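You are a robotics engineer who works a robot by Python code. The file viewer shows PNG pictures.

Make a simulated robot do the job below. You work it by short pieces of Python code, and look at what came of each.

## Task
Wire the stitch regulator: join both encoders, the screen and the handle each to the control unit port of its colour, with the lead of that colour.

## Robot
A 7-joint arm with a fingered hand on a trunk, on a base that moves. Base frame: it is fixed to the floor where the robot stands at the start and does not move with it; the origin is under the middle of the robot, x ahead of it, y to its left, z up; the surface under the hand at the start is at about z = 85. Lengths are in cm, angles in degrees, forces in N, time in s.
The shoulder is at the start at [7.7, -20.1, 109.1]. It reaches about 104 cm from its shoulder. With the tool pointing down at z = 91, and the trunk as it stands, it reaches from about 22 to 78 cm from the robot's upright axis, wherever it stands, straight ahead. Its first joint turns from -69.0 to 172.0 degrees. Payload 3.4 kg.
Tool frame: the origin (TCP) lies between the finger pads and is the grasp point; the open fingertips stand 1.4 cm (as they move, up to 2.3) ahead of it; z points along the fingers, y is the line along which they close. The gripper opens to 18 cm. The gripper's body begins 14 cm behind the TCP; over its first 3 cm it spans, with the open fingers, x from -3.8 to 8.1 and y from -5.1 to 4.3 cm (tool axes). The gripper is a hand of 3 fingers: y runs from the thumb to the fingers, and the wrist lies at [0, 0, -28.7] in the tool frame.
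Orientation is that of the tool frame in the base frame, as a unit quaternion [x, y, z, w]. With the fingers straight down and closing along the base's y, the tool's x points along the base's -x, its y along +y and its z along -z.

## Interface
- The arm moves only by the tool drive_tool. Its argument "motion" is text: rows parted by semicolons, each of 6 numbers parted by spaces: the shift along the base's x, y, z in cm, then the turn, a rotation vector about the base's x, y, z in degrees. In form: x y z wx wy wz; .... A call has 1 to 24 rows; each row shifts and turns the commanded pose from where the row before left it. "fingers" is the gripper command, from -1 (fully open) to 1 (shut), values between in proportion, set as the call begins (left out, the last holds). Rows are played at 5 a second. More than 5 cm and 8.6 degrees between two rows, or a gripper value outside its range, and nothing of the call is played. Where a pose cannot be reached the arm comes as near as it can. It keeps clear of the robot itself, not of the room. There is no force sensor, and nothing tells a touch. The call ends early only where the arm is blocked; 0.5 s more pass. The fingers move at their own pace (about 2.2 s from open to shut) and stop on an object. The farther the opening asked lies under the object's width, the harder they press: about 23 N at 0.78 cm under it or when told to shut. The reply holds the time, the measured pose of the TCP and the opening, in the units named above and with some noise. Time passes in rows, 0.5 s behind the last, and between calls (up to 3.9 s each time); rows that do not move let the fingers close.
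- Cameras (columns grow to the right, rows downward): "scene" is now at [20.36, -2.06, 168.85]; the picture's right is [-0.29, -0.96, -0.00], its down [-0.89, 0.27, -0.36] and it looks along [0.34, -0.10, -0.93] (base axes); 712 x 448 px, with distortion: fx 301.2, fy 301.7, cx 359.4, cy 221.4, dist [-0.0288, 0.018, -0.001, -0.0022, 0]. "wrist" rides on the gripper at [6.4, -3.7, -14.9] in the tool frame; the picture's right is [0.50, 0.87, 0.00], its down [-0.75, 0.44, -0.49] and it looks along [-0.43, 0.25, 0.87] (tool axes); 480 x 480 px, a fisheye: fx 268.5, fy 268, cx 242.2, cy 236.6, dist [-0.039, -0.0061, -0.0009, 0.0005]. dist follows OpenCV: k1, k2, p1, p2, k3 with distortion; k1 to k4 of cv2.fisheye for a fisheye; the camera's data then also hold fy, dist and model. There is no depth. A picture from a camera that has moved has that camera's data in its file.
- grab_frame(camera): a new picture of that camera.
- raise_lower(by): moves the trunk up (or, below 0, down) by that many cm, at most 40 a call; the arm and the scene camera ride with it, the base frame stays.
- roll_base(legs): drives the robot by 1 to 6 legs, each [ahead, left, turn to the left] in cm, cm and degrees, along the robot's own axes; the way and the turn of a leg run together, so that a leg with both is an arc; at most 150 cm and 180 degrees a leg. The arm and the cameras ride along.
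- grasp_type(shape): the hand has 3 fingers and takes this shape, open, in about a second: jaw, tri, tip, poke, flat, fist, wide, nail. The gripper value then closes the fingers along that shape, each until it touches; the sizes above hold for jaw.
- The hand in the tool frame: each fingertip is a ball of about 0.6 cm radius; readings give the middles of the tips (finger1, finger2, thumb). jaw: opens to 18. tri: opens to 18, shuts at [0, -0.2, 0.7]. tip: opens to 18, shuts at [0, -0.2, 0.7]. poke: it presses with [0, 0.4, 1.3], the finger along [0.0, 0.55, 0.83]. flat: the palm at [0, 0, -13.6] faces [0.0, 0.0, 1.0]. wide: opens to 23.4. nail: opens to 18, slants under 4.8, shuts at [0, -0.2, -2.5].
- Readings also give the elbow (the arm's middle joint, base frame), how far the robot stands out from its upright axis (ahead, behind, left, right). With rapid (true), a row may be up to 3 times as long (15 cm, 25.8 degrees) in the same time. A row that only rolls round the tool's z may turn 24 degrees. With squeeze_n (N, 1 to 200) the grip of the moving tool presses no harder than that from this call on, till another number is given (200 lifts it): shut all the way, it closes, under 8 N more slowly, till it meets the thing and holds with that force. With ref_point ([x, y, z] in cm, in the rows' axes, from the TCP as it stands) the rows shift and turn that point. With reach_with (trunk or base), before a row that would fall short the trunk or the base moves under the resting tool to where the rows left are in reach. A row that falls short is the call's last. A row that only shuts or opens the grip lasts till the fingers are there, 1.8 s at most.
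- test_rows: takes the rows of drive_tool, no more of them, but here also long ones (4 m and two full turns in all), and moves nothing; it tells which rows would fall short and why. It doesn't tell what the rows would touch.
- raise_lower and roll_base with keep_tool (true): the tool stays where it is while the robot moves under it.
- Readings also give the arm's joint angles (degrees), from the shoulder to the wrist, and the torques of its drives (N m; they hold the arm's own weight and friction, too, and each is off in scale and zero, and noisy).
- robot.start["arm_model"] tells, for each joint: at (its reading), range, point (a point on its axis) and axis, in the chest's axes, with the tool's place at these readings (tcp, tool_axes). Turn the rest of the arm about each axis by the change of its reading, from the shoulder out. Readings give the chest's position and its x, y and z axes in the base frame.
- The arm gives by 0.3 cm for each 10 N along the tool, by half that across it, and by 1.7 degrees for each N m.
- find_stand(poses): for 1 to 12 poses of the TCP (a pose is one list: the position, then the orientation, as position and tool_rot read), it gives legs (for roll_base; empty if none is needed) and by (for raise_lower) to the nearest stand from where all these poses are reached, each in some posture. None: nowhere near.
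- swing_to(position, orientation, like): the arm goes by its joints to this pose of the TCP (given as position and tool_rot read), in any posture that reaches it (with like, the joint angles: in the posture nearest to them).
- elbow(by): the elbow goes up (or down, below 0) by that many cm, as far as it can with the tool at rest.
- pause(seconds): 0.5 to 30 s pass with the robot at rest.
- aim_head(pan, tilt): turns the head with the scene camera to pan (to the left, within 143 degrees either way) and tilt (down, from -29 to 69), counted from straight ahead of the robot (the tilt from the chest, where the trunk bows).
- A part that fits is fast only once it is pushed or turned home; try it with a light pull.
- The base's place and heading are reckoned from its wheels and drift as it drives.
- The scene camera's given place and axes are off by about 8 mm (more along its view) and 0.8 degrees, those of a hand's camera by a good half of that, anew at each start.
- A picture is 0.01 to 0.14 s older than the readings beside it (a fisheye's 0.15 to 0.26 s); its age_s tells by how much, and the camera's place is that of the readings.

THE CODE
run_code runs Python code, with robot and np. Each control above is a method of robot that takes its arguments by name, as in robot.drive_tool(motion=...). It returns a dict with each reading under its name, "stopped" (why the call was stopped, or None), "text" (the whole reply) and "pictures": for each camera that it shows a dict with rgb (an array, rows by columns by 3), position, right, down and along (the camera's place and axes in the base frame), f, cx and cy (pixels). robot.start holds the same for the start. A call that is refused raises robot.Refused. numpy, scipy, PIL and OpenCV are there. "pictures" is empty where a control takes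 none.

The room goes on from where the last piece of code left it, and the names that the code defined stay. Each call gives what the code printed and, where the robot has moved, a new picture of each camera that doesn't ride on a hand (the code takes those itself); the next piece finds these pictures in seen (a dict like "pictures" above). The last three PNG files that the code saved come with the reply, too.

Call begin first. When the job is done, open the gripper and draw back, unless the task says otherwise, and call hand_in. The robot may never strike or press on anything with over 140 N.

Request:
begin()

```text
The code runs in /workdir/runs/start0.
t: 0.0
position: [40.41, 7.8, 113.65]
tool_rot: [-0.001, 1.0, 0.001, -0.001]
finger_gap: 17.97
shape: jaw
fingertips: [[8.22, 4.79, 0.74], [-8.31, 4.9, 0.76], [0.0, -9.54, 0.69]]
joint angles: [133.6, 12.7, -79.0, 87.2, -57.7, 107.6, 172.8]
joint torques: [17.62, 3.12, 7.86, -4.35, 0.89, -0.04, -0.14]
elbow: [39.74, -25.54, 130.15]
trunk travel left (down, up): [-20.0, 34.2]
robot x, y, heading: [0.05, -0.28, -0.1]
stands out: [51.3, 25.5, 23.8, 32.9]
chest position: [6.24, -0.26, 109.48]
chest axes: [[0.9808, 0.0004, -0.1949], [0.0, 1.0, 0.0021], [0.1949, -0.0021, 0.9808]]
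head pan, tilt: [-16.6, 68.8]
at 0 s; pictures: scene
```

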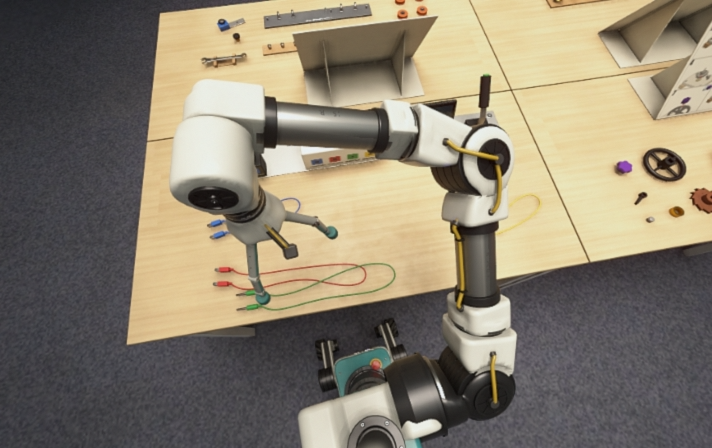

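```python
import numpy as np, cv2
from PIL import Image
from scipy.spatial.transform import Rotation as R
print(robot.start.keys())
print(robot.start['arm_model'])
r=robot.grab_frame(camera='wrist')
print(r['text'])
p=r['pictures']['wrist']
print({k:v for k,v in p.items() if k!='rgb'})
Image.fromarray(p['rgb']).resize((960,960),Image.LANCZOS).save('w.png')
p=robot.start['pictures']['scene']
print({k:v for k,v in p.items() if k!='rgb'})
Image.fromarray(p['rgb']).resize((1424,896),Image.LANCZOS).save('s.png')
```

```text
dict_keys(['stopped', 'text', 't', 'position', 'tool_rot', 'finger_gap', 'shape', 'fingertips', 'joint angles', 'joint torques', 'elbow', 'trunk travel left (down, up)', 'robot x, y, heading', 'stands out', 'chest position', 'chest axes', 'head pan, tilt', 'pictures', 'arm_model'])
{'at': [133.61, 12.68, -78.99, 87.2, -57.73, 107.63, 172.81], 'range': [[-66.0, 170.0], [-23.0, 147.0], [-147.0, 147.0], [2.0, 144.0], [-164.0, 164.0], [-115.0, 115.0], [-172.0, 172.0]], 'point': [[1.55, -12.37, 0.02], [1.55, -19.87, 0.04], [9.67, -22.39, 7.85], [28.69, -25.19, 26.98], [31.61, -15.28, 32.71], [26.55, 8.41, 39.08], [27.64, 8.39, 33.69]], 'axis': [[-0.0004, -1.0, 0.0021], [0.6927, -0.0018, -0.7212], [0.7036, -0.2183, 0.6763], [-0.7102, -0.1846, 0.6793], [0.0578, 0.9465, 0.3176], [-0.9724, 0.1254, -0.1967], [0.1979, -0.0032, -0.9802]], 'slides': [False, False, False, False, False, False, False], 'tcp': [32.23, 8.32, 10.92], 'tool_axes': [[-0.9802, 0.0003, -0.1979], [0.001, 1.0, -0.0031], [0.1979, -0.0032, -0.9802]]}
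taken
{'position': array([ 34.16,   3.9 , 128.51]), 'right': array([-0.4993,  0.8664,  0.0023]), 'down': array([0.7549, 0.4337, 0.4922]), 'along': array([ 0.4254,  0.2475, -0.8705]), 'f': 268.5, 'cx': 242.2, 'cy': 236.6, 'fy': 268.0, 'dist': array([-0.039 , -0.0061, -0.0009,  0.0005]), 'model': 'fisheye', 'age_s': 0.216}
{'position': array([ 20.36,  -2.06, 168.85]), 'right': array([-2.858e-01, -9.583e-01, -9.000e-04]), 'down': array([-0.8946,  0.2671, -0.3582]), 'along': array([ 0.3435, -0.1016, -0.9336]), 'f': 301.2, 'cx': 359.4, 'cy': 221.4, 'fy': 301.7, 'dist': array([-0.0288,  0.018 , -0.001 , -0.0022,  0.    ]), 'model': 'radial', 'age_s': 0.036}
at 0 s; pictures: w.png, s.png
```

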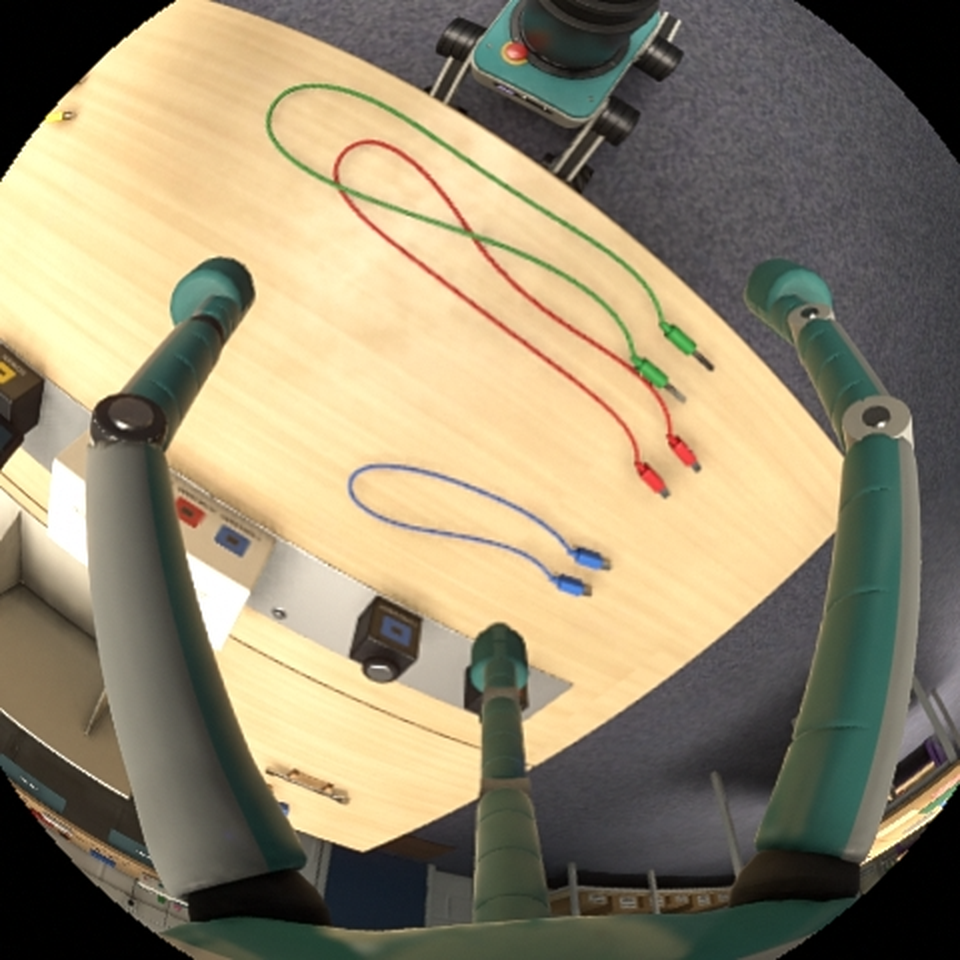

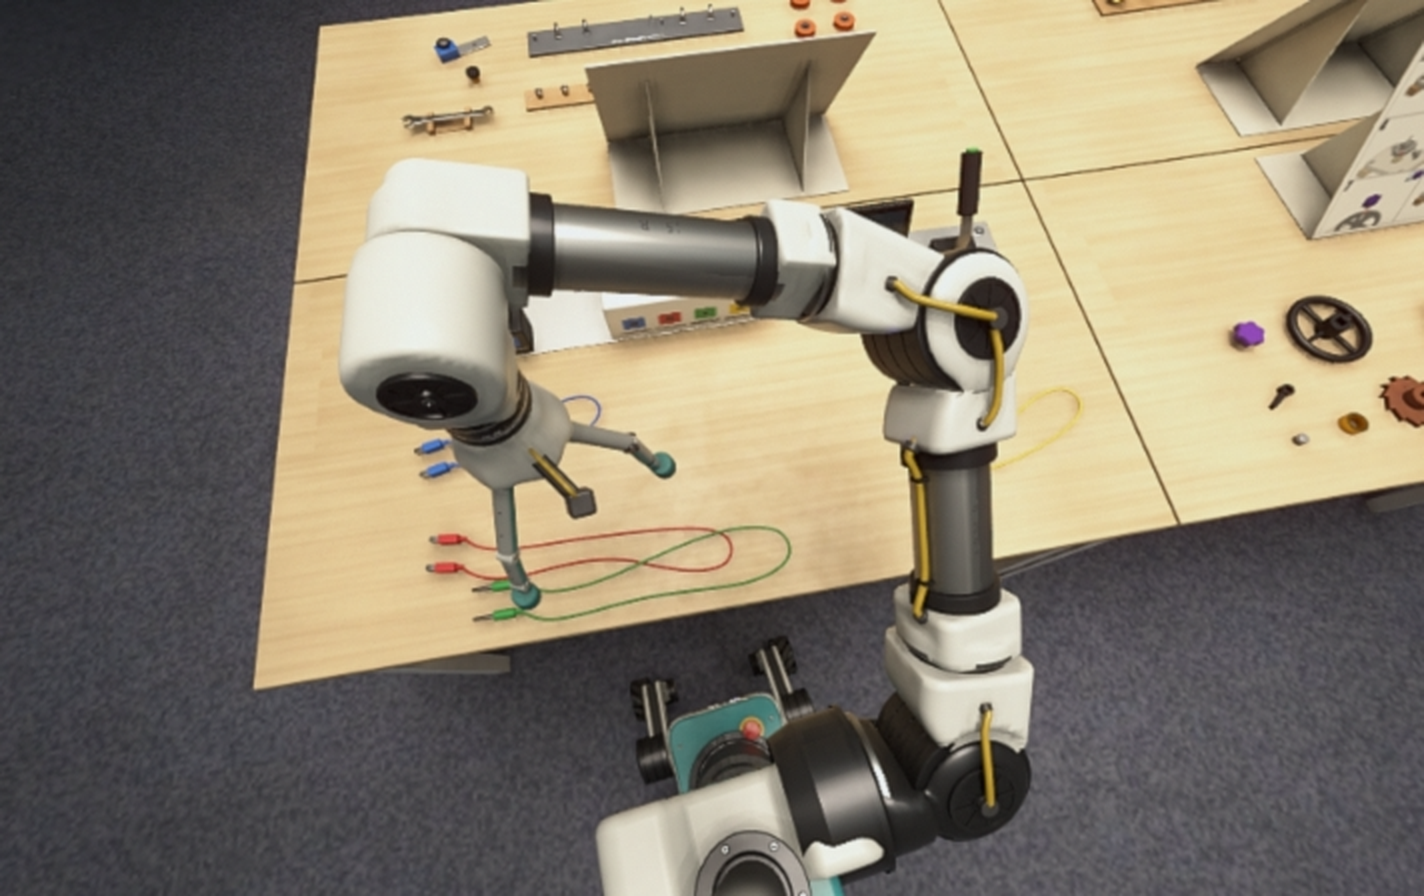

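```python
import pickle, os, time
def cam_R(p): return np.array([p['right'],p['down'],p['along']],float).T
def ray(p,uv):
    uv=np.array(uv,float).reshape(-1,1,2)
    K=np.array([[p['f'],0,p['cx']],[0,p.get('fy',p['f']),p['cy']],[0,0,1.]])
    d=np.array(p['dist'],float)
    if p['model']=='fisheye':
        x=(uv[:,0,0]-p['cx'])/p['f']; y=(uv[:,0,1]-p['cy'])/p['fy']
        td=np.hypot(x,y); t=td.copy()
        for i in range(20):
            t=td/(1+d[0]*t**2+d[1]*t**4+d[2]*t**6+d[3]*t**8)
        s=np.sin(t)/np.maximum(td,1e-9)
        v=np.stack([x*s,y*s,np.cos(t)],1)
    else:
        n=cv2.undistortPoints(uv,K,d)[:,0]
        v=np.c_[n,np.ones(len(n))]; v/=np.linalg.norm(v,axis=1)[:,None]
    return v@cam_R(p).T
def proj(p,X):
    X=np.array(X,float).reshape(-1,3)
    v=(X-p['position'])@cam_R(p)
    d=np.array(p['dist'],float)
    if p['model']=='fisheye':
        r=np.hypot(v[:,0],v[:,1]); t=np.arctan2(r,v[:,2])
        td=t*(1+d[0]*t**2+d[1]*t**4+d[2]*t**6+d[3]*t**8)
        return np.stack([p['cx']+p['f']*td*v[:,0]/np.maximum(r,1e-9),p['cy']+p['fy']*td*v[:,1]/np.maximum(r,1e-9)],1)
    K=np.array([[p['f'],0,p['cx']],[0,p['fy'],p['cy']],[0,0,1.]])
    return cv2.projectPoints(v,np.zeros(3),np.zeros(3),K,d)[0][:,0]
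def onz(p,uv,z):
    v=ray(p,uv); o=np.array(p['position'],float)
    return o+v*((z-o[2])/v[:,2])[:,None]
def tri(obs):
    A=np.zeros((3,3));b=np.zeros(3)
    for p,uv in obs:
        v=ray(p,uv)[0]; M=np.eye(3)-np.outer(v,v); A+=M; b+=M@np.array(p['position'])
    X=np.linalg.solve(A,b)
    return X,[np.round(proj(p,X)[0]-np.array(uv),1) for p,uv in obs]
np.set_printoptions(precision=2,suppress=True,linewidth=150)
S0=robot.start['pictures']['scene']; W0=r['pictures']['wrist']
for n,uv in dict(blue1=(216,223),blue2=(218,235),red1=(224,270),red2=(222,284),g1=(249,293),g2=(252,307),corner=(128,344),edgeR=(589,261),rail=(265,177),rail2=(380,159),bport=(317,161),yloop=(540,203),handle=(485,76)).items():
    print(n,onz(S0,uv,85)[0])
for n,uv in dict(blue1=(287,293),blue2=(295,280),red1=(325,239),red2=(341,225),g1=(326,187),g2=(340,169),corner=(420,245),railc=(286,342),yel=(28,59)).items():
    print(n,onz(W0,uv,85.5)[0])
print(tri([(S0,(224,270)),(W0,(325,239))]),tri([(S0,(216,223)),(W0,(287,293))]))
```

```text
blue1 [62.95 29.97 85.  ]
blue2 [58.98 29.87 85.  ]
red1 [48.06 29.55 85.  ]
red2 [44.29 30.61 85.  ]
g1 [39.72 23.81 85.  ]
g2 [35.8  23.63 85.  ]
corner [35.66 56.12 85.  ]
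edgeR [ 20.56 -71.08  85.  ]
rail [74.15 13.14 85.  ]
rail2 [ 70.03 -23.78  85.  ]
bport [75.13 -4.03 85.  ]
yloop [ 41.03 -66.37  85.  ]
handle [ 92.96 -72.24  85.  ]
blue1 [62.49 31.49 85.5 ]
blue2 [58.71 30.86 85.5 ]
red1 [47.72 30.18 85.5 ]
red2 [43.66 31.09 85.5 ]
g1 [39.25 23.84 85.5 ]
g2 [35.14 24.05 85.5 ]
corner [36.9  52.37 85.5 ]
railc [76.82 41.74 85.5 ]
yel [ 40.87 -42.35  85.5 ]
(array([46.52, 27.8 , 89.5 ]), [array([0.2, 0.1]), array([0.1, 0.4])]) (array([59.41, 27.86, 90.97]), [array([-0.4,  1.8]), array([-2.1,  1.6])])
at 0 s; pictures: none, as the robot has not moved
```

```python
ST=dict(robot.start)
def upd(r):
    global ST
    for k,v in r.items():
        if k!='pictures': ST[k]=v
    if r.get('stopped'): print('STOPPED:',r['stopped'])
    return r
def pose(): return np.array(ST['position'],float),R.from_quat(ST['tool_rot'])
def rows_to(P,Rt=None,step=4.0,astep=7.0,frm=None):
    p0,R0=pose() if frm is None else frm
    d=np.array(P,float)-p0
    w=np.zeros(3) if Rt is None else np.degrees((Rt*R0.inv()).as_rotvec())
    n=int(max(1,np.ceil(np.linalg.norm(d)/step),np.ceil(np.linalg.norm(w)/astep)))
    return [np.r_[d,w]/n]*n
def fmt(rows): return '; '.join(' '.join('%.4f'%x for x in r) for r in rows)
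def drive(rows,**kw):
    r=None
    for i in range(0,len(rows),24):
        r=upd(robot.drive_tool(motion=fmt(rows[i:i+24]),**kw))
        if r.get('stopped'): break
    return r
def go(P,Rt=None,step=4.0,astep=7.0,**kw):
    r=drive(rows_to(P,Rt,step,astep),**kw)
    p,Rr=pose()
    e=np.array(P)-p
    ea=0 if Rt is None else np.degrees((Rt*Rr.inv()).magnitude())
    if np.linalg.norm(e)>0.4 or ea>1.5: print('go err',e,ea, r['text'][:300])
    return r
def test(P,Rt=None,frm=None):
    rw=rows_to(P,Rt,1000,170,frm)
    return robot.test_rows(motion=fmt(rw))['text']
RD=R.from_quat([0,1,0,0])
def Rz(a): return R.from_euler('z',a,degrees=True)
PICS={}
def snap(name,cam='wrist',scale=2,save=True):
    r=robot.grab_frame(camera=cam); p=r['pictures'][cam]
    p=dict(p); p['tcp']=pose()
    PICS[name]=p
    if save:
        im=Image.fromarray(p['rgb']); im.resize((im.width*scale,im.height*scale),Image.LANCZOS).save(name+'.png')
    return p
def crop(p,box,name='c',scale=6,grid=10,marks=None):
    x0,y0,x1,y1=box
    im=cv2.resize(p['rgb'][y0:y1,x0:x1],None,fx=scale,fy=scale,interpolation=cv2.INTER_CUBIC).copy()
    if grid:
        for x in range((x0+grid-1)//grid*grid,x1,grid):
            X=int((x-x0+.5)*scale); cv2.line(im,(X,0),(X,8),(255,0,255),1); cv2.putText(im,str(x),(X-12,20),0,0.38,(255,0,255),1)
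        for y in range((y0+grid-1)//grid*grid,y1,grid):
            Y=int((y-y0+.5)*scale); cv2.line(im,(0,Y),(8,Y),(255,0,255),1); cv2.putText(im,str(y),(10,Y+4),0,0.38,(255,0,255),1)
    if marks is not None:
        for u,v in marks: cv2.drawMarker(im,(int((u-x0+.5)*scale),int((v-y0+.5)*scale)),(0,255,255),cv2.MARKER_CROSS,9,1)
    Image.fromarray(im).save(name+'.png')
def show():
    for k in ['t','position','tool_rot','finger_gap','fingertips','joint angles','joint torques','elbow','robot x, y, heading','chest position']: print(k,ST[k])
print(test([52,-12,112],Rz(-30)*RD))
print(test([52,-12,112],RD))
```

```text
every row is in reach
fingertips at the last pose, as now bent (base frame): [[47.1, -3.5, 111.3], [61.4, -11.9, 111.4], [47.0, -20.2, 111.4]]
every row is in reach
fingertips at the last pose, as now bent (base frame): [[43.5, -7.0, 111.3], [60.1, -7.1, 111.4], [51.8, -21.5, 111.4]]
at 0 s; pictures: scene
```

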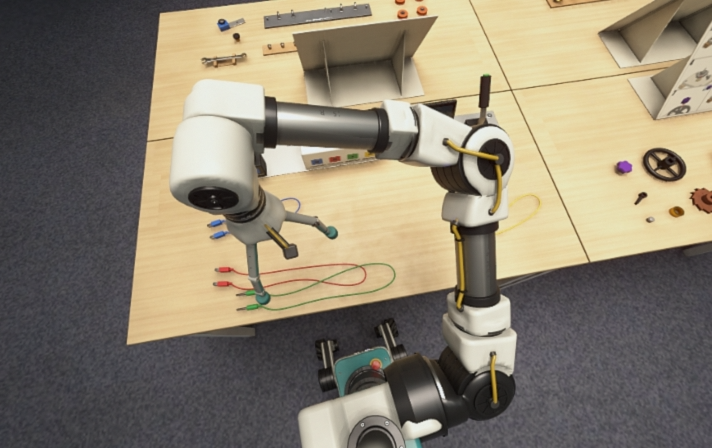

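```python
go([42,-45,116],Rz(-35)*RD)
show()
snap('w1'); snap('s1','scene')
```

```text
go err [  0.16 -11.63   0.78] 7.3488724155323 t: 3.0
position: [41.84, -33.37, 115.22]
tool_rot: [0.239, 0.971, -0.001, 0.002]
finger_gap: 17.97
shape: jaw
fingertips: [[8.22, 4.79, 0.74], [-8.31, 4.9, 0.76], [0.0, -9.54, 0.69]]
joint angles: [169.7, 61.6, -124.0, 96.0, -57.9, 115.2, 149.6]
joint torques: [9.8, -12.71, 7.5, -4.01, 0.88, 0.0, -0
t 3.0
position [41.84, -33.37, 115.22]
tool_rot [0.239, 0.971, -0.001, 0.002]
finger_gap 17.97
fingertips [[8.22, 4.79, 0.74], [-8.31, 4.9, 0.76], [0.0, -9.54, 0.69]]
joint angles [169.7, 61.6, -124.0, 96.0, -57.9, 115.2, 149.6]
joint torques [9.8, -12.71, 7.5, -4.01, 0.88, 0.0, -0.15]
elbow [16.83, -52.8, 127.67]
robot x, y, heading [0.05, -0.27, -0.1]
chest position [6.12, -0.52, 109.39]
at 3 s; pictures: scene, w1.png, s1.png
```

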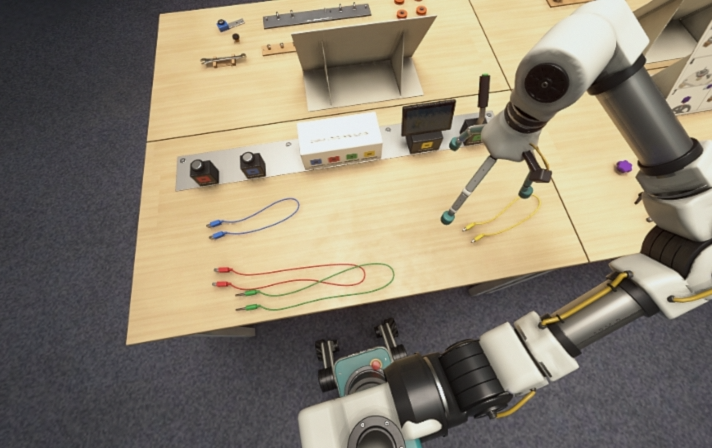

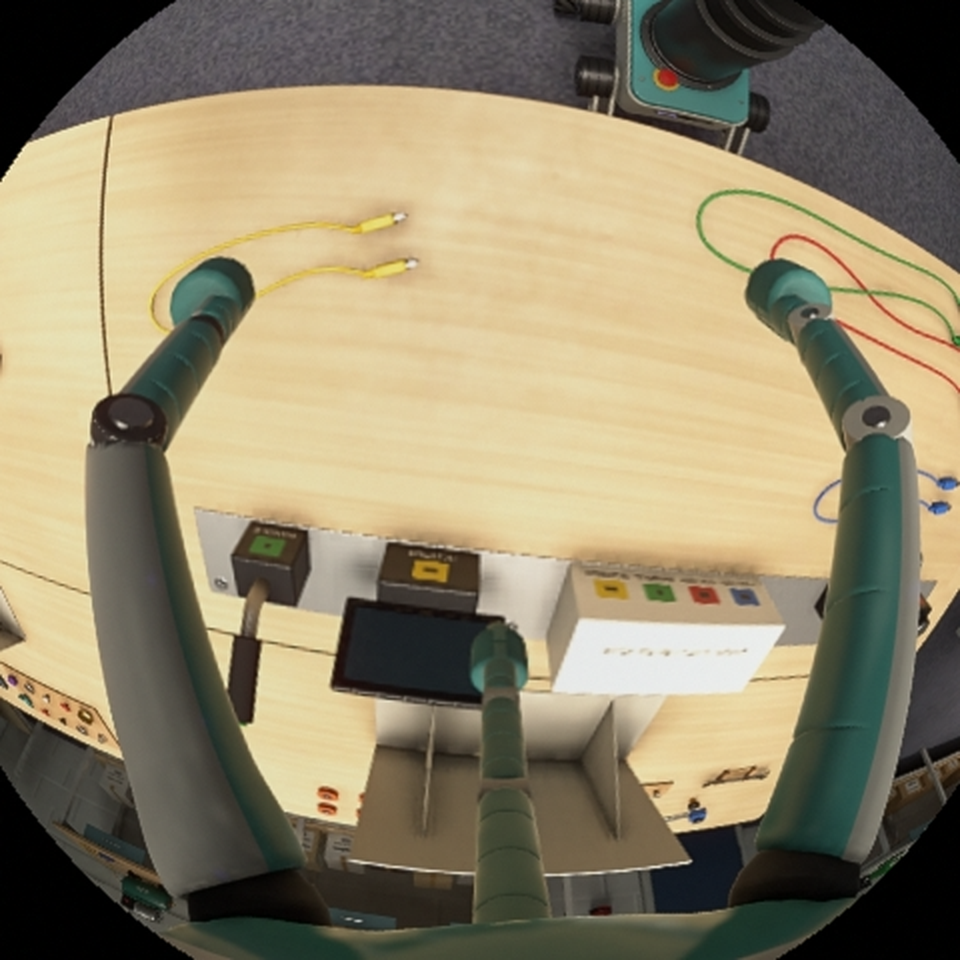

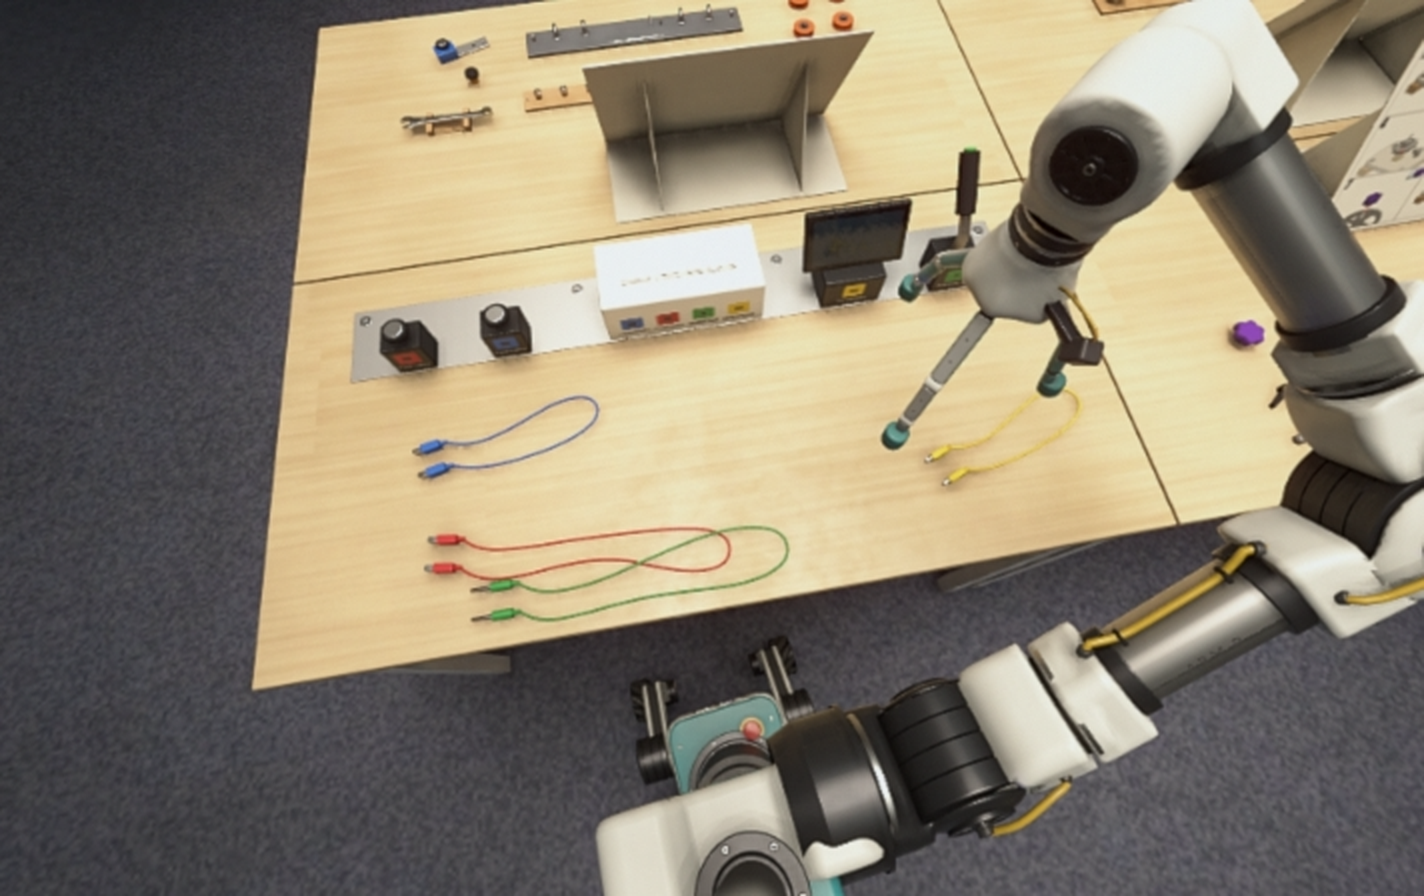

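```python
Z=[np.zeros(6)]
for sh in ['jaw','tip','nail']:
    upd(robot.grasp_type(shape=sh))
    for f in [0.4,0.6,0.75,0.85,0.92,1.0]:
        r=drive(Z,fingers=f)
        print(sh,f,r['finger_gap'],r['fingertips'],r['position'])
        if f==0.85: 
            snap('h_'+sh,save=False); snap('hs_'+sh,'scene',save=False)
im=np.hstack([PICS['h_'+s]['rgb'] for s in ['jaw','tip','nail']]); Image.fromarray(im).save('a.png')
im=np.hstack([cv2.resize(PICS['hs_'+s]['rgb'][90:250,430:580],None,fx=3.3,fy=3.3,interpolation=cv2.INTER_CUBIC) for s in ['jaw','tip','nail']]); Image.fromarray(im).save('b.png')
```

```text
jaw 0.4 5.23 [[2.93, 1.61, 0.85], [-2.91, 1.64, 0.82], [-0.11, -3.26, 0.8]] [41.84, -33.25, 115.13]
jaw 0.6 3.67 [[2.06, 1.2, 0.71], [-2.08, 1.17, 0.67], [-0.09, -2.42, 0.71]] [41.84, -33.25, 115.13]
jaw 0.75 2.03 [[1.19, 0.66, 0.56], [-1.23, 0.64, 0.68], [0.0, -1.42, 0.51]] [41.84, -33.25, 115.13]
jaw 0.85 1.35 [[1.14, 0.56, 0.68], [-1.09, 0.52, 0.71], [-0.03, -1.39, 0.74]] [41.84, -33.25, 115.13]
jaw 0.92 0.65 [[0.85, 0.55, 0.69], [-0.84, 0.55, 0.74], [-0.03, -1.11, 0.69]] [41.84, -33.25, 115.13]
jaw 1.0 0.0 [[0.3, 0.3, 0.77], [-0.37, 0.29, 0.68], [-0.01, -0.33, 0.61]] [41.84, -33.25, 115.13]
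tip 0.4 5.32 [[2.95, 1.54, 0.68], [-2.85, 1.59, 0.69], [-0.01, -3.29, 0.73]] [41.84, -33.25, 115.13]
tip 0.6 3.53 [[2.12, 1.17, 0.7], [-2.08, 1.2, 0.68], [0.09, -2.37, 0.63]] [41.84, -33.25, 115.13]
tip 0.75 2.08 [[1.54, 0.86, 0.69], [-1.52, 0.82, 0.67], [-0.03, -1.7, 0.8]] [41.84, -33.25, 115.13]
tip 0.85 1.41 [[1.11, 0.7, 0.68], [-1.05, 0.68, 0.71], [-0.02, -1.28, 0.66]] [41.84, -33.25, 115.13]
tip 0.92 0.63 [[0.65, 0.39, 0.73], [-0.7, 0.44, 0.66], [0.04, -0.93, 0.74]] [41.84, -33.25, 115.13]
tip 1.0 0.01 [[0.33, 0.36, 0.69], [-0.42, 0.4, 0.65], [-0.02, -0.18, 0.64]] [41.84, -33.25, 115.13]
nail 0.4 5.43 [[2.84, 1.6, -1.73], [-2.8, 1.55, -1.69], [0.01, -3.18, -1.68]] [41.84, -33.25, 115.13]
nail 0.6 3.61 [[2.05, 1.22, -2.57], [-2.1, 1.25, -2.53], [0.0, -2.36, -2.5]] [41.84, -33.25, 115.13]
nail 0.75 2.03 [[1.22, 0.72, -2.55], [-1.3, 0.74, -2.59], [0.06, -1.5, -2.59]] [41.84, -33.25, 115.13]
nail 0.85 1.27 [[1.12, 0.57, -2.54], [-1.14, 0.56, -2.48], [0.08, -1.35, -2.52]] [41.84, -33.25, 115.13]
nail 0.92 0.71 [[0.7, 0.34, -2.48], [-0.97, 0.58, -2.53], [0.02, -1.01, -2.43]] [41.84, -33.25, 115.13]
nail 1.0 0.0 [[0.39, 0.29, -2.62], [-0.58, 0.28, -2.54], [0.07, -0.31, -2.57]] [41.84, -33.25, 115.13]
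at 30 s; pictures: scene, a.png, b.png
```

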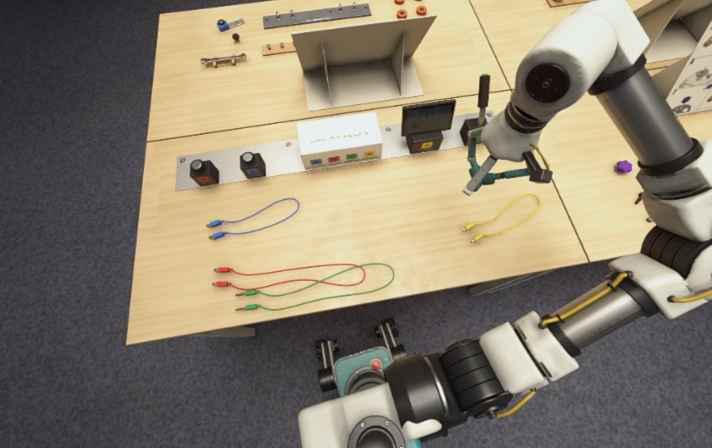

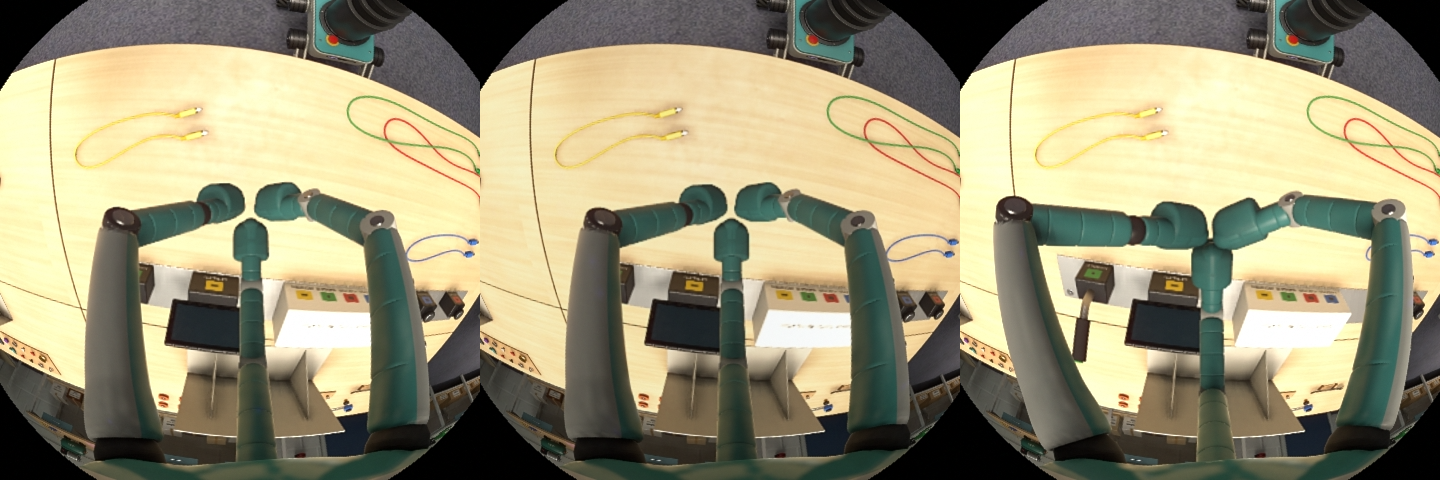

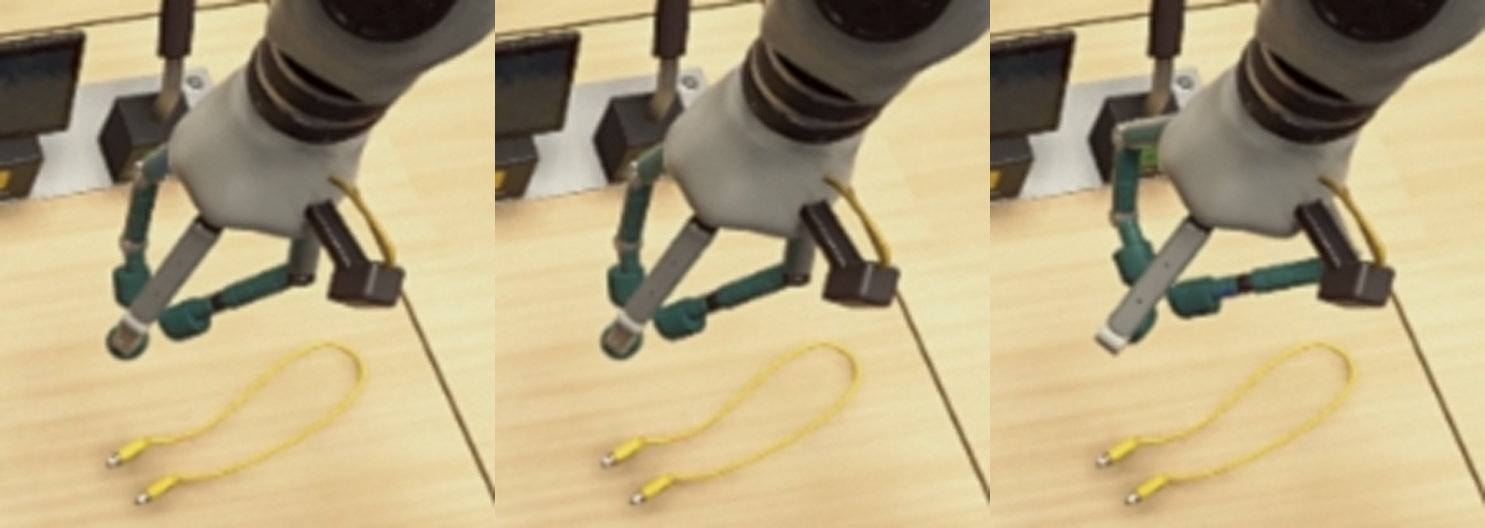

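```python
def totool(p,X):
    P,Rr=p['tcp']; return Rr.inv().apply(np.array(X)-P)
def onplane(p,uv,P0,n):
    v=ray(p,uv); o=np.array(p['position'],float)
    return o+v*(np.dot(np.array(P0)-o,n)/(v@np.array(n)))[:,None]
p=PICS['h_jaw']; P,Rr=p['tcp']
for uv in [(121,220),(205,210),(228,200),(243,203),(115,440)]:
    print('thumb',totool(p,onplane(p,uv,P,Rr.apply([1,0,0])))[0])
for uv in [(378,222),(310,197),(275,200),(257,203)]:
    print('f1',totool(p,onplane(p,uv,P,Rr.apply([-.5,.866,0])))[0])
p=PICS['h_nail']; P,Rr=p['tcp']
for uv in [(53,208),(178,232),(220,225),(245,225)]:
    print('thumb nail',totool(p,onplane(p,uv,P,Rr.apply([1,0,0])))[0])
s1=PICS['s1'];w1=PICS['w1']
for n,a,b in [('yelC',(369.5,153.5),(305.5,294.5)),('grnC',(352,156.5),(329.5,296)),('redC',(334,159),(352.5,297.5)),('bluC',(316,162),(372,298.5)),('yelS',(426.5,145),(215,285.5)),('grnH',(477,137),(133,272.5)),('boxTL',(300.5,155),(392,311.5)),('boxTR',(382,143),(290,308.5)),('scrTR',(455,99.5),(166,345)),('scrBR',(452,129),(174,300)),('yel1',(469,227),(194,134)),('yel2',(478,238),(188,111)),('htop',(485,75),(123,361))]:
    print(n,*tri([(s1,a),(w1,b)]))
crop(PICS['h_jaw'],(160,160,340,300),'c',6)
crop(s1,(170,90,500,200),'d',4)
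```

```text
thumb [-0.   -5.86 -5.92]
thumb [ 0.   -2.57 -1.35]
thumb [-0.   -1.27  1.78]
thumb [ 0.   -0.11  2.67]
thumb [ -0.    -3.28 -13.83]
f1 [ 5.29  3.05 -6.29]
f1 [ 3.63  2.1  -1.3 ]
f1 [1.91 1.11 0.64]
f1 [0.84 0.49 1.62]
thumb nail [ 0.   -8.46 -7.39]
thumb nail [-0.   -3.46 -4.75]
thumb nail [-0.   -1.54 -2.2 ]
thumb nail [ 0.    0.03 -0.65]
yelC [ 68.84 -19.95  91.57] [array([ 0.1, -0.2]), array([ 0.2, -0.2])]
grnC [ 69.49 -14.65  91.36] [array([ 0.1, -0.2]), array([ 0.2, -0.2])]
redC [70.1  -9.21 91.45] [array([ 0., -0.]), array([ 0.1, -0. ])]
bluC [70.93 -3.83 91.1 ] [array([ 0. , -0.2]), array([ 0.1, -0.2])]
yelS [ 66.54 -37.4   92.09] [array([ 0.2, -0.5]), array([ 0.5, -0.6])]
grnH [ 64.26 -52.89  92.84] [array([ 0.2, -0.1]), array([0.4, 0. ])]
boxTL [71.53 -0.01 95.29] [array([0. , 0.4]), array([-0.1,  0.5])]
boxTR [ 68.74 -23.62  95.53] [array([ 0.1, -0.2]), array([ 0.2, -0.3])]
scrTR [ 71.15 -45.09 103.55] [array([-0.1,  0.2]), array([-0.2,  0.3])]
scrBR [ 66.5  -44.26  96.93] [array([0. , 0.1]), array([0.1, 0.2])]
yel1 [ 40.16 -41.55  86.12] [array([-0.7, -1. ]), array([-0.4, -2. ])]
yel2 [ 36.25 -42.61  86.13] [array([-0.8, -0.9]), array([-0.7, -1.8])]
htop [ 73.56 -53.31 107.15] [array([-2. ,  1.6]), array([-2.8,  1.4])]
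at 30 s; pictures: c.png, d.png
```

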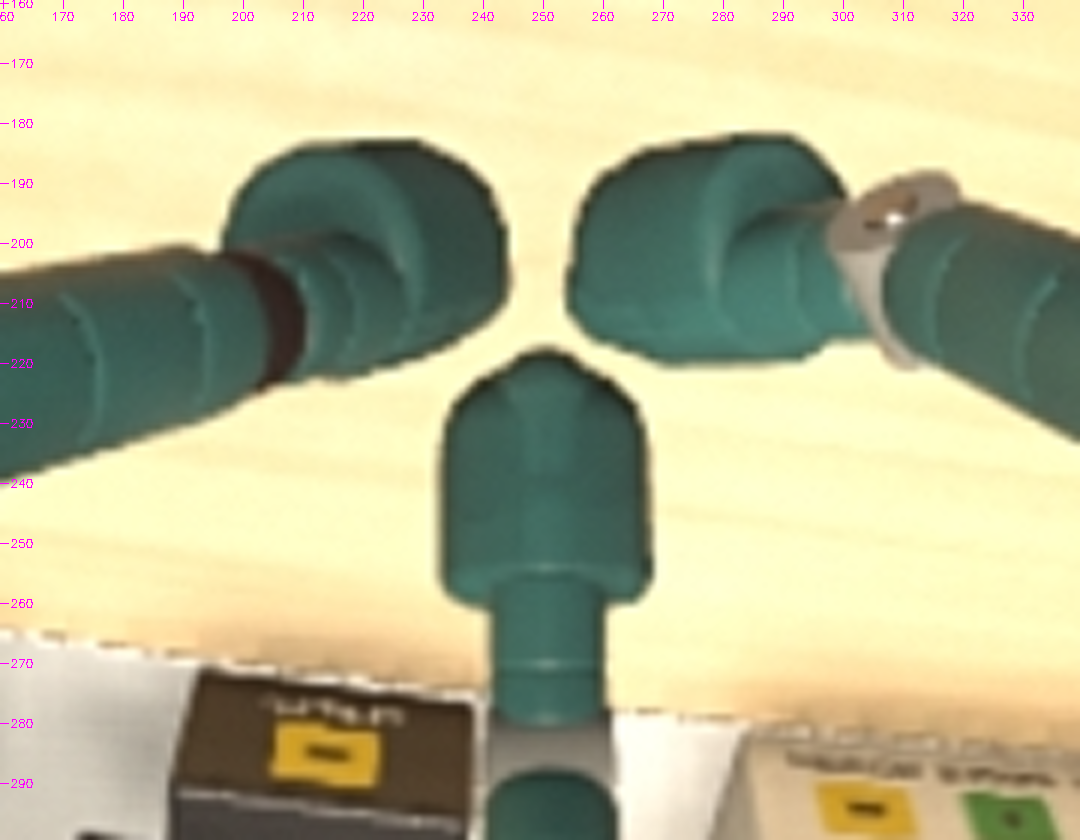

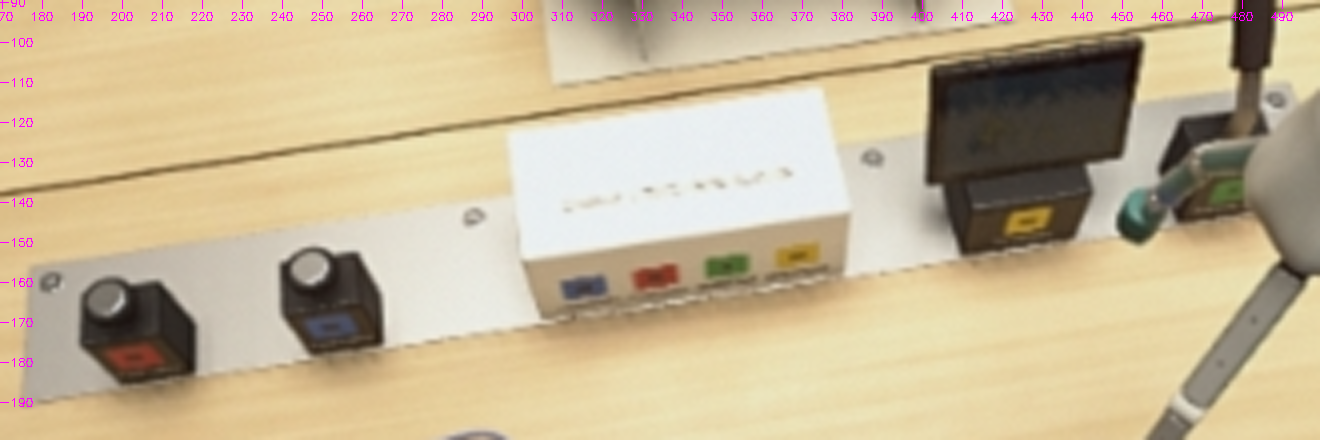

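```python
upd(robot.grasp_type(shape='jaw'))
drive(Z,fingers=-0.3)
print(ST['finger_gap'])
print(test([42,-33,100],Rz(-35)*RD))
go([42,-33,100],Rz(-35)*RD)
print(test([39,-41,91],Rz(-35)*RD))
go([39,-41,91],Rz(-35)*RD)
robot.pause(seconds=0.5)
show()
snap('y1')
```

```text
11.7
every row is in reach
fingertips at the last pose, as now bent (base frame): [[39.1, -27.3, 99.5], [48.2, -33.7, 99.5], [38.2, -38.4, 99.4]]
go err [ 0.37  0.07 -0.27] 0.4121633497874249 t: 33.5
position: [41.63, -33.07, 100.27]
tool_rot: [0.299, 0.954, -0.003, 0.001]
finger_gap: 11.69
shape: jaw
fingertips: [[5.58, 3.16, 0.66], [-5.47, 3.22, 0.75], [-0.03, -6.39, 0.78]]
joint angles: [152.6, 73.9, -117.5, 113.1, -69.3, 105.6, 163.4]
joint torques: [10.15, -11.42, 7.82, -2.91, 0.79,
every row is in reach
fingertips at the last pose, as now bent (base frame): [[36.5, -35.2, 90.3], [45.6, -41.6, 90.2], [35.5, -46.3, 90.2]]
go err [-0.42  0.15 -0.09] 0.39875925070611873 t: 34.9
position: [39.42, -41.15, 91.09]
tool_rot: [0.302, 0.953, 0.003, -0.001]
finger_gap: 11.72
shape: jaw
fingertips: [[5.58, 3.16, 0.66], [-5.62, 3.12, 0.8], [-0.03, -6.39, 0.78]]
joint angles: [147.5, 91.0, -118.5, 116.1, -82.6, 106.5, 151.6]
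joint torques: [7.28, -13.35, 8.75, -0.6, 0.75, 0.0
t 34.9
position [39.42, -41.15, 91.09]
tool_rot [0.302, 0.953, 0.003, -0.001]
finger_gap 11.72
fingertips [[5.58, 3.16, 0.66], [-5.62, 3.12, 0.8], [-0.03, -6.39, 0.78]]
joint angles [147.5, 91.0, -118.5, 116.1, -82.6, 106.5, 151.6]
joint torques [7.28, -13.35, 8.75, -0.6, 0.75, 0.0, -0.14]
elbow [10.02, -58.46, 109.58]
robot x, y, heading [0.04, -0.28, -0.1]
chest position [6.02, -0.7, 109.43]
at 35 s; pictures: scene, y1.png
```

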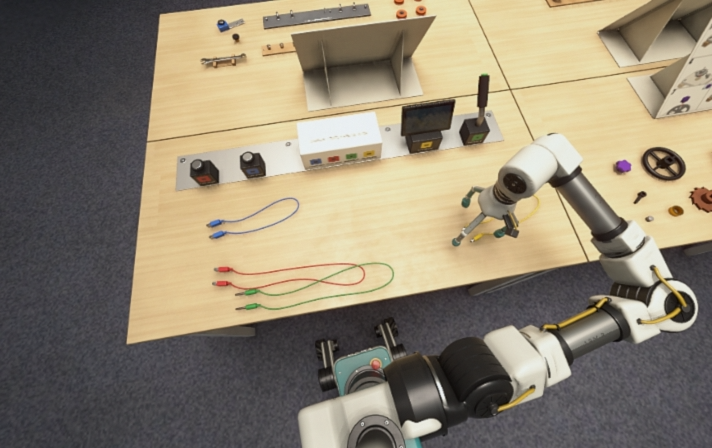

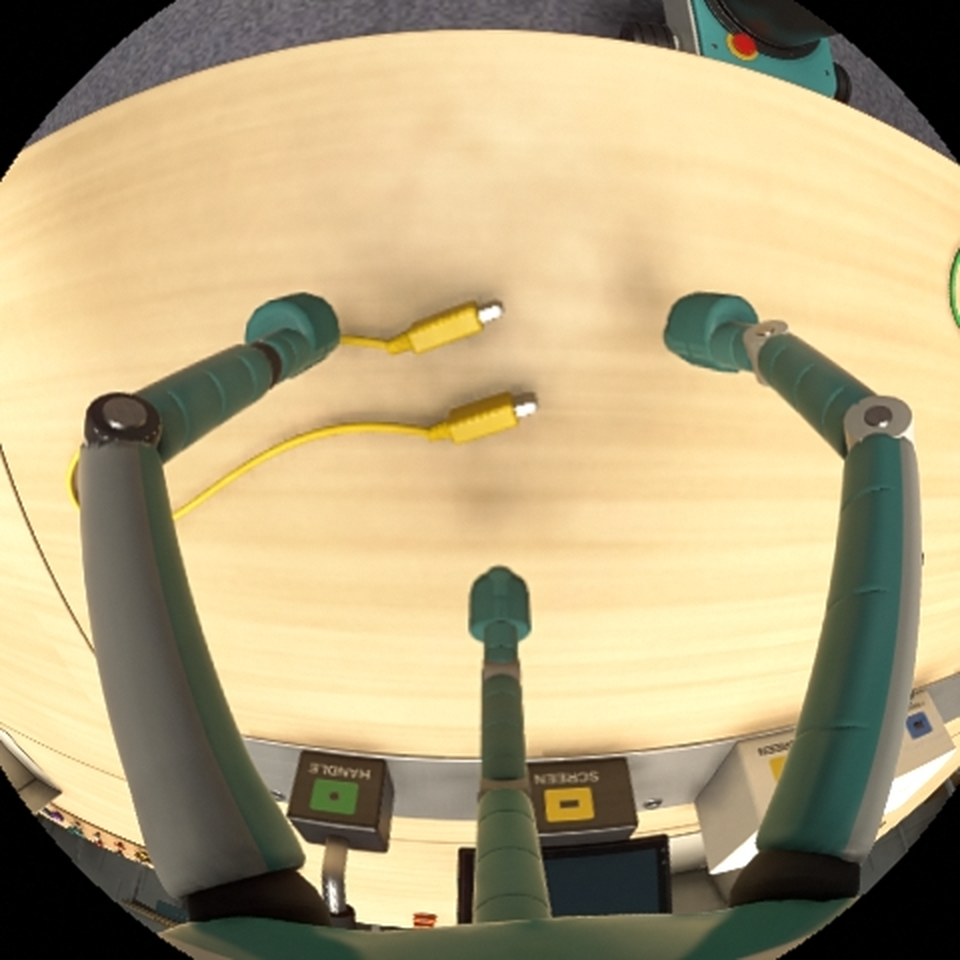

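```python
def wait(s=0.5): return upd(robot.pause(seconds=s))
print(wait()['position'],wait()['position'])
crop(PICS['y1'],(180,135,290,240),'c',9)
go([39.4,-39,90],Rz(-90)*RD); print(ST['position']); print(wait()['position'],wait()['position'])
snap('y2')
show()
```

```text
[39.4, -41.17, 91.08] [39.4, -41.18, 91.08]
go err [ 0.34  0.3  -0.02] 4.552831166230451 t: 43.3
position: [39.06, -39.3, 90.02]
tool_rot: [0.679, 0.734, 0.007, -0.004]
finger_gap: 11.73
shape: jaw
fingertips: [[5.58, 3.16, 0.66], [-5.62, 3.12, 0.8], [0.03, -6.52, 0.83]]
joint angles: [-2.6, 144.9, -25.8, 121.1, -40.9, 40.6, 173.9]
joint torques: [8.82, 14.85, 4.51, -4.39, 0.54, -0.11, 
[39.06, -39.3, 90.02]
[39.24, -38.9, 89.9] [39.2, -39.24, 89.85]
t 44.3
position [39.2, -39.24, 89.85]
tool_rot [0.683, 0.731, 0.005, -0.005]
finger_gap 11.73
fingertips [[5.58, 3.16, 0.66], [-5.62, 3.12, 0.8], [0.07, -6.4, 0.83]]
joint angles [-3.4, 146.6, -26.3, 121.4, -38.8, 39.6, 172.9]
joint torques [9.51, 13.54, 3.98, -3.73, 0.71, -0.12, -0.13]
elbow [14.16, -42.01, 144.64]
robot x, y, heading [0.02, -0.15, -0.2]
chest position [3.94, -0.79, 114.47]
at 44 s; pictures: scene, c.png, y2.png
```

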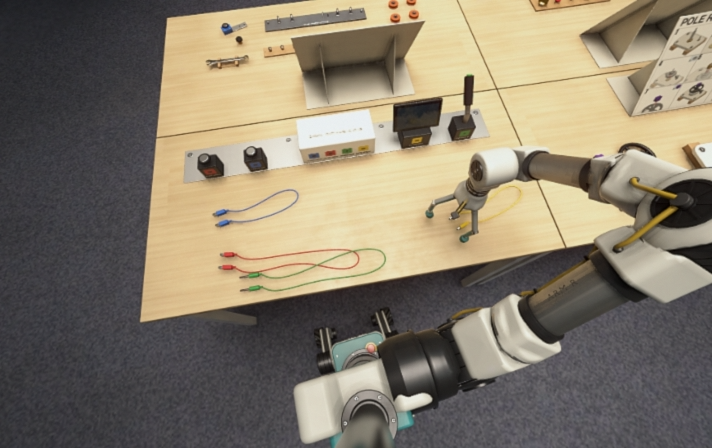

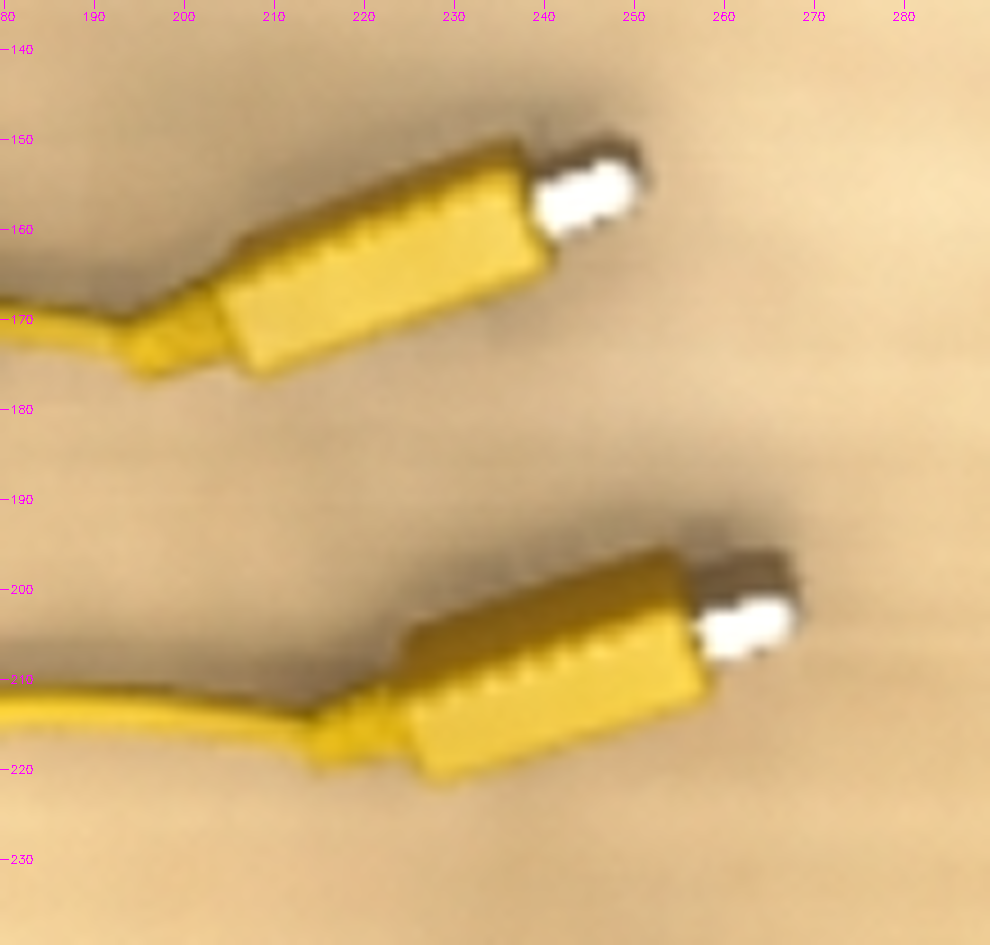

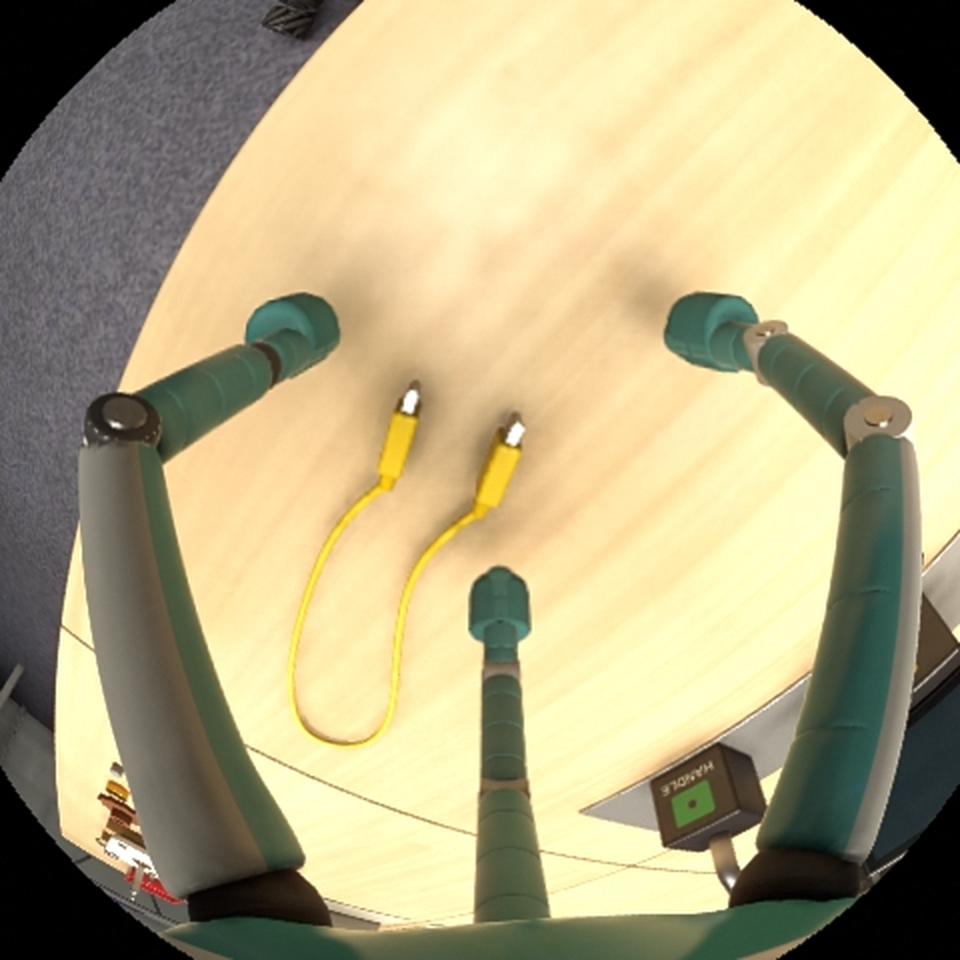

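```python
wait(1); print(ST['position'],ST['joint angles'])
snap('y2',save=False)
crop(PICS['y2'],(175,180,285,275),'c',9)
crop(PICS['y1'],(130,360,330,440),'d',6)
AM=robot.start['arm_model']
def fk_chest(q):
    Rm=np.eye(3); t=np.zeros(3); pts=[];axs=[]
    for i in range(7):
        a=np.array(AM['axis'][i]); a=a/np.linalg.norm(a); c=np.array(AM['point'][i])
        pts.append(Rm@c+t); axs.append(Rm@a)
        Ri=R.from_rotvec(a*np.radians(q[i]-AM['at'][i])).as_matrix()
        t=Rm@(c-Ri@c)+t; Rm=Rm@Ri
    return Rm@np.array(AM['tcp'])+t, Rm@np.array(AM['tool_axes']).T, np.array(pts), np.array(axs)
def chest(): return np.array(ST['chest position']),np.array(ST['chest axes']).T
def fk(q,ch=None):
    c,C=chest() if ch is None else ch
    p,Rm,pts,axs=fk_chest(q)
    return C@p+c,R.from_matrix(C@Rm),pts@C.T+c,axs@C.T
p,Rr,pts,axs=fk(ST['joint angles']); print(p,Rr.as_quat(),ST['position'],ST['tool_rot']); print(pts)
```

```text
[39.22, -39.14, 89.93] [-3.4, 146.6, -26.3, 121.4, -38.8, 39.6, 172.9]
[ 38.79 -39.05  90.13] [ 0.68  0.73  0.   -0.  ] [39.22, -39.14, 89.93] [0.682, 0.731, 0.003, -0.004]
[[  5.46 -12.94 114.31]
 [  5.46 -20.44 114.28]
 [  7.18 -26.82 123.75]
 [ 13.89 -42.89 144.54]
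 [ 22.96 -45.34 137.36]
 [ 38.73 -39.36 118.85]
 [ 38.74 -39.31 113.35]]
at 45 s; pictures: scene, c.png, d.png
```

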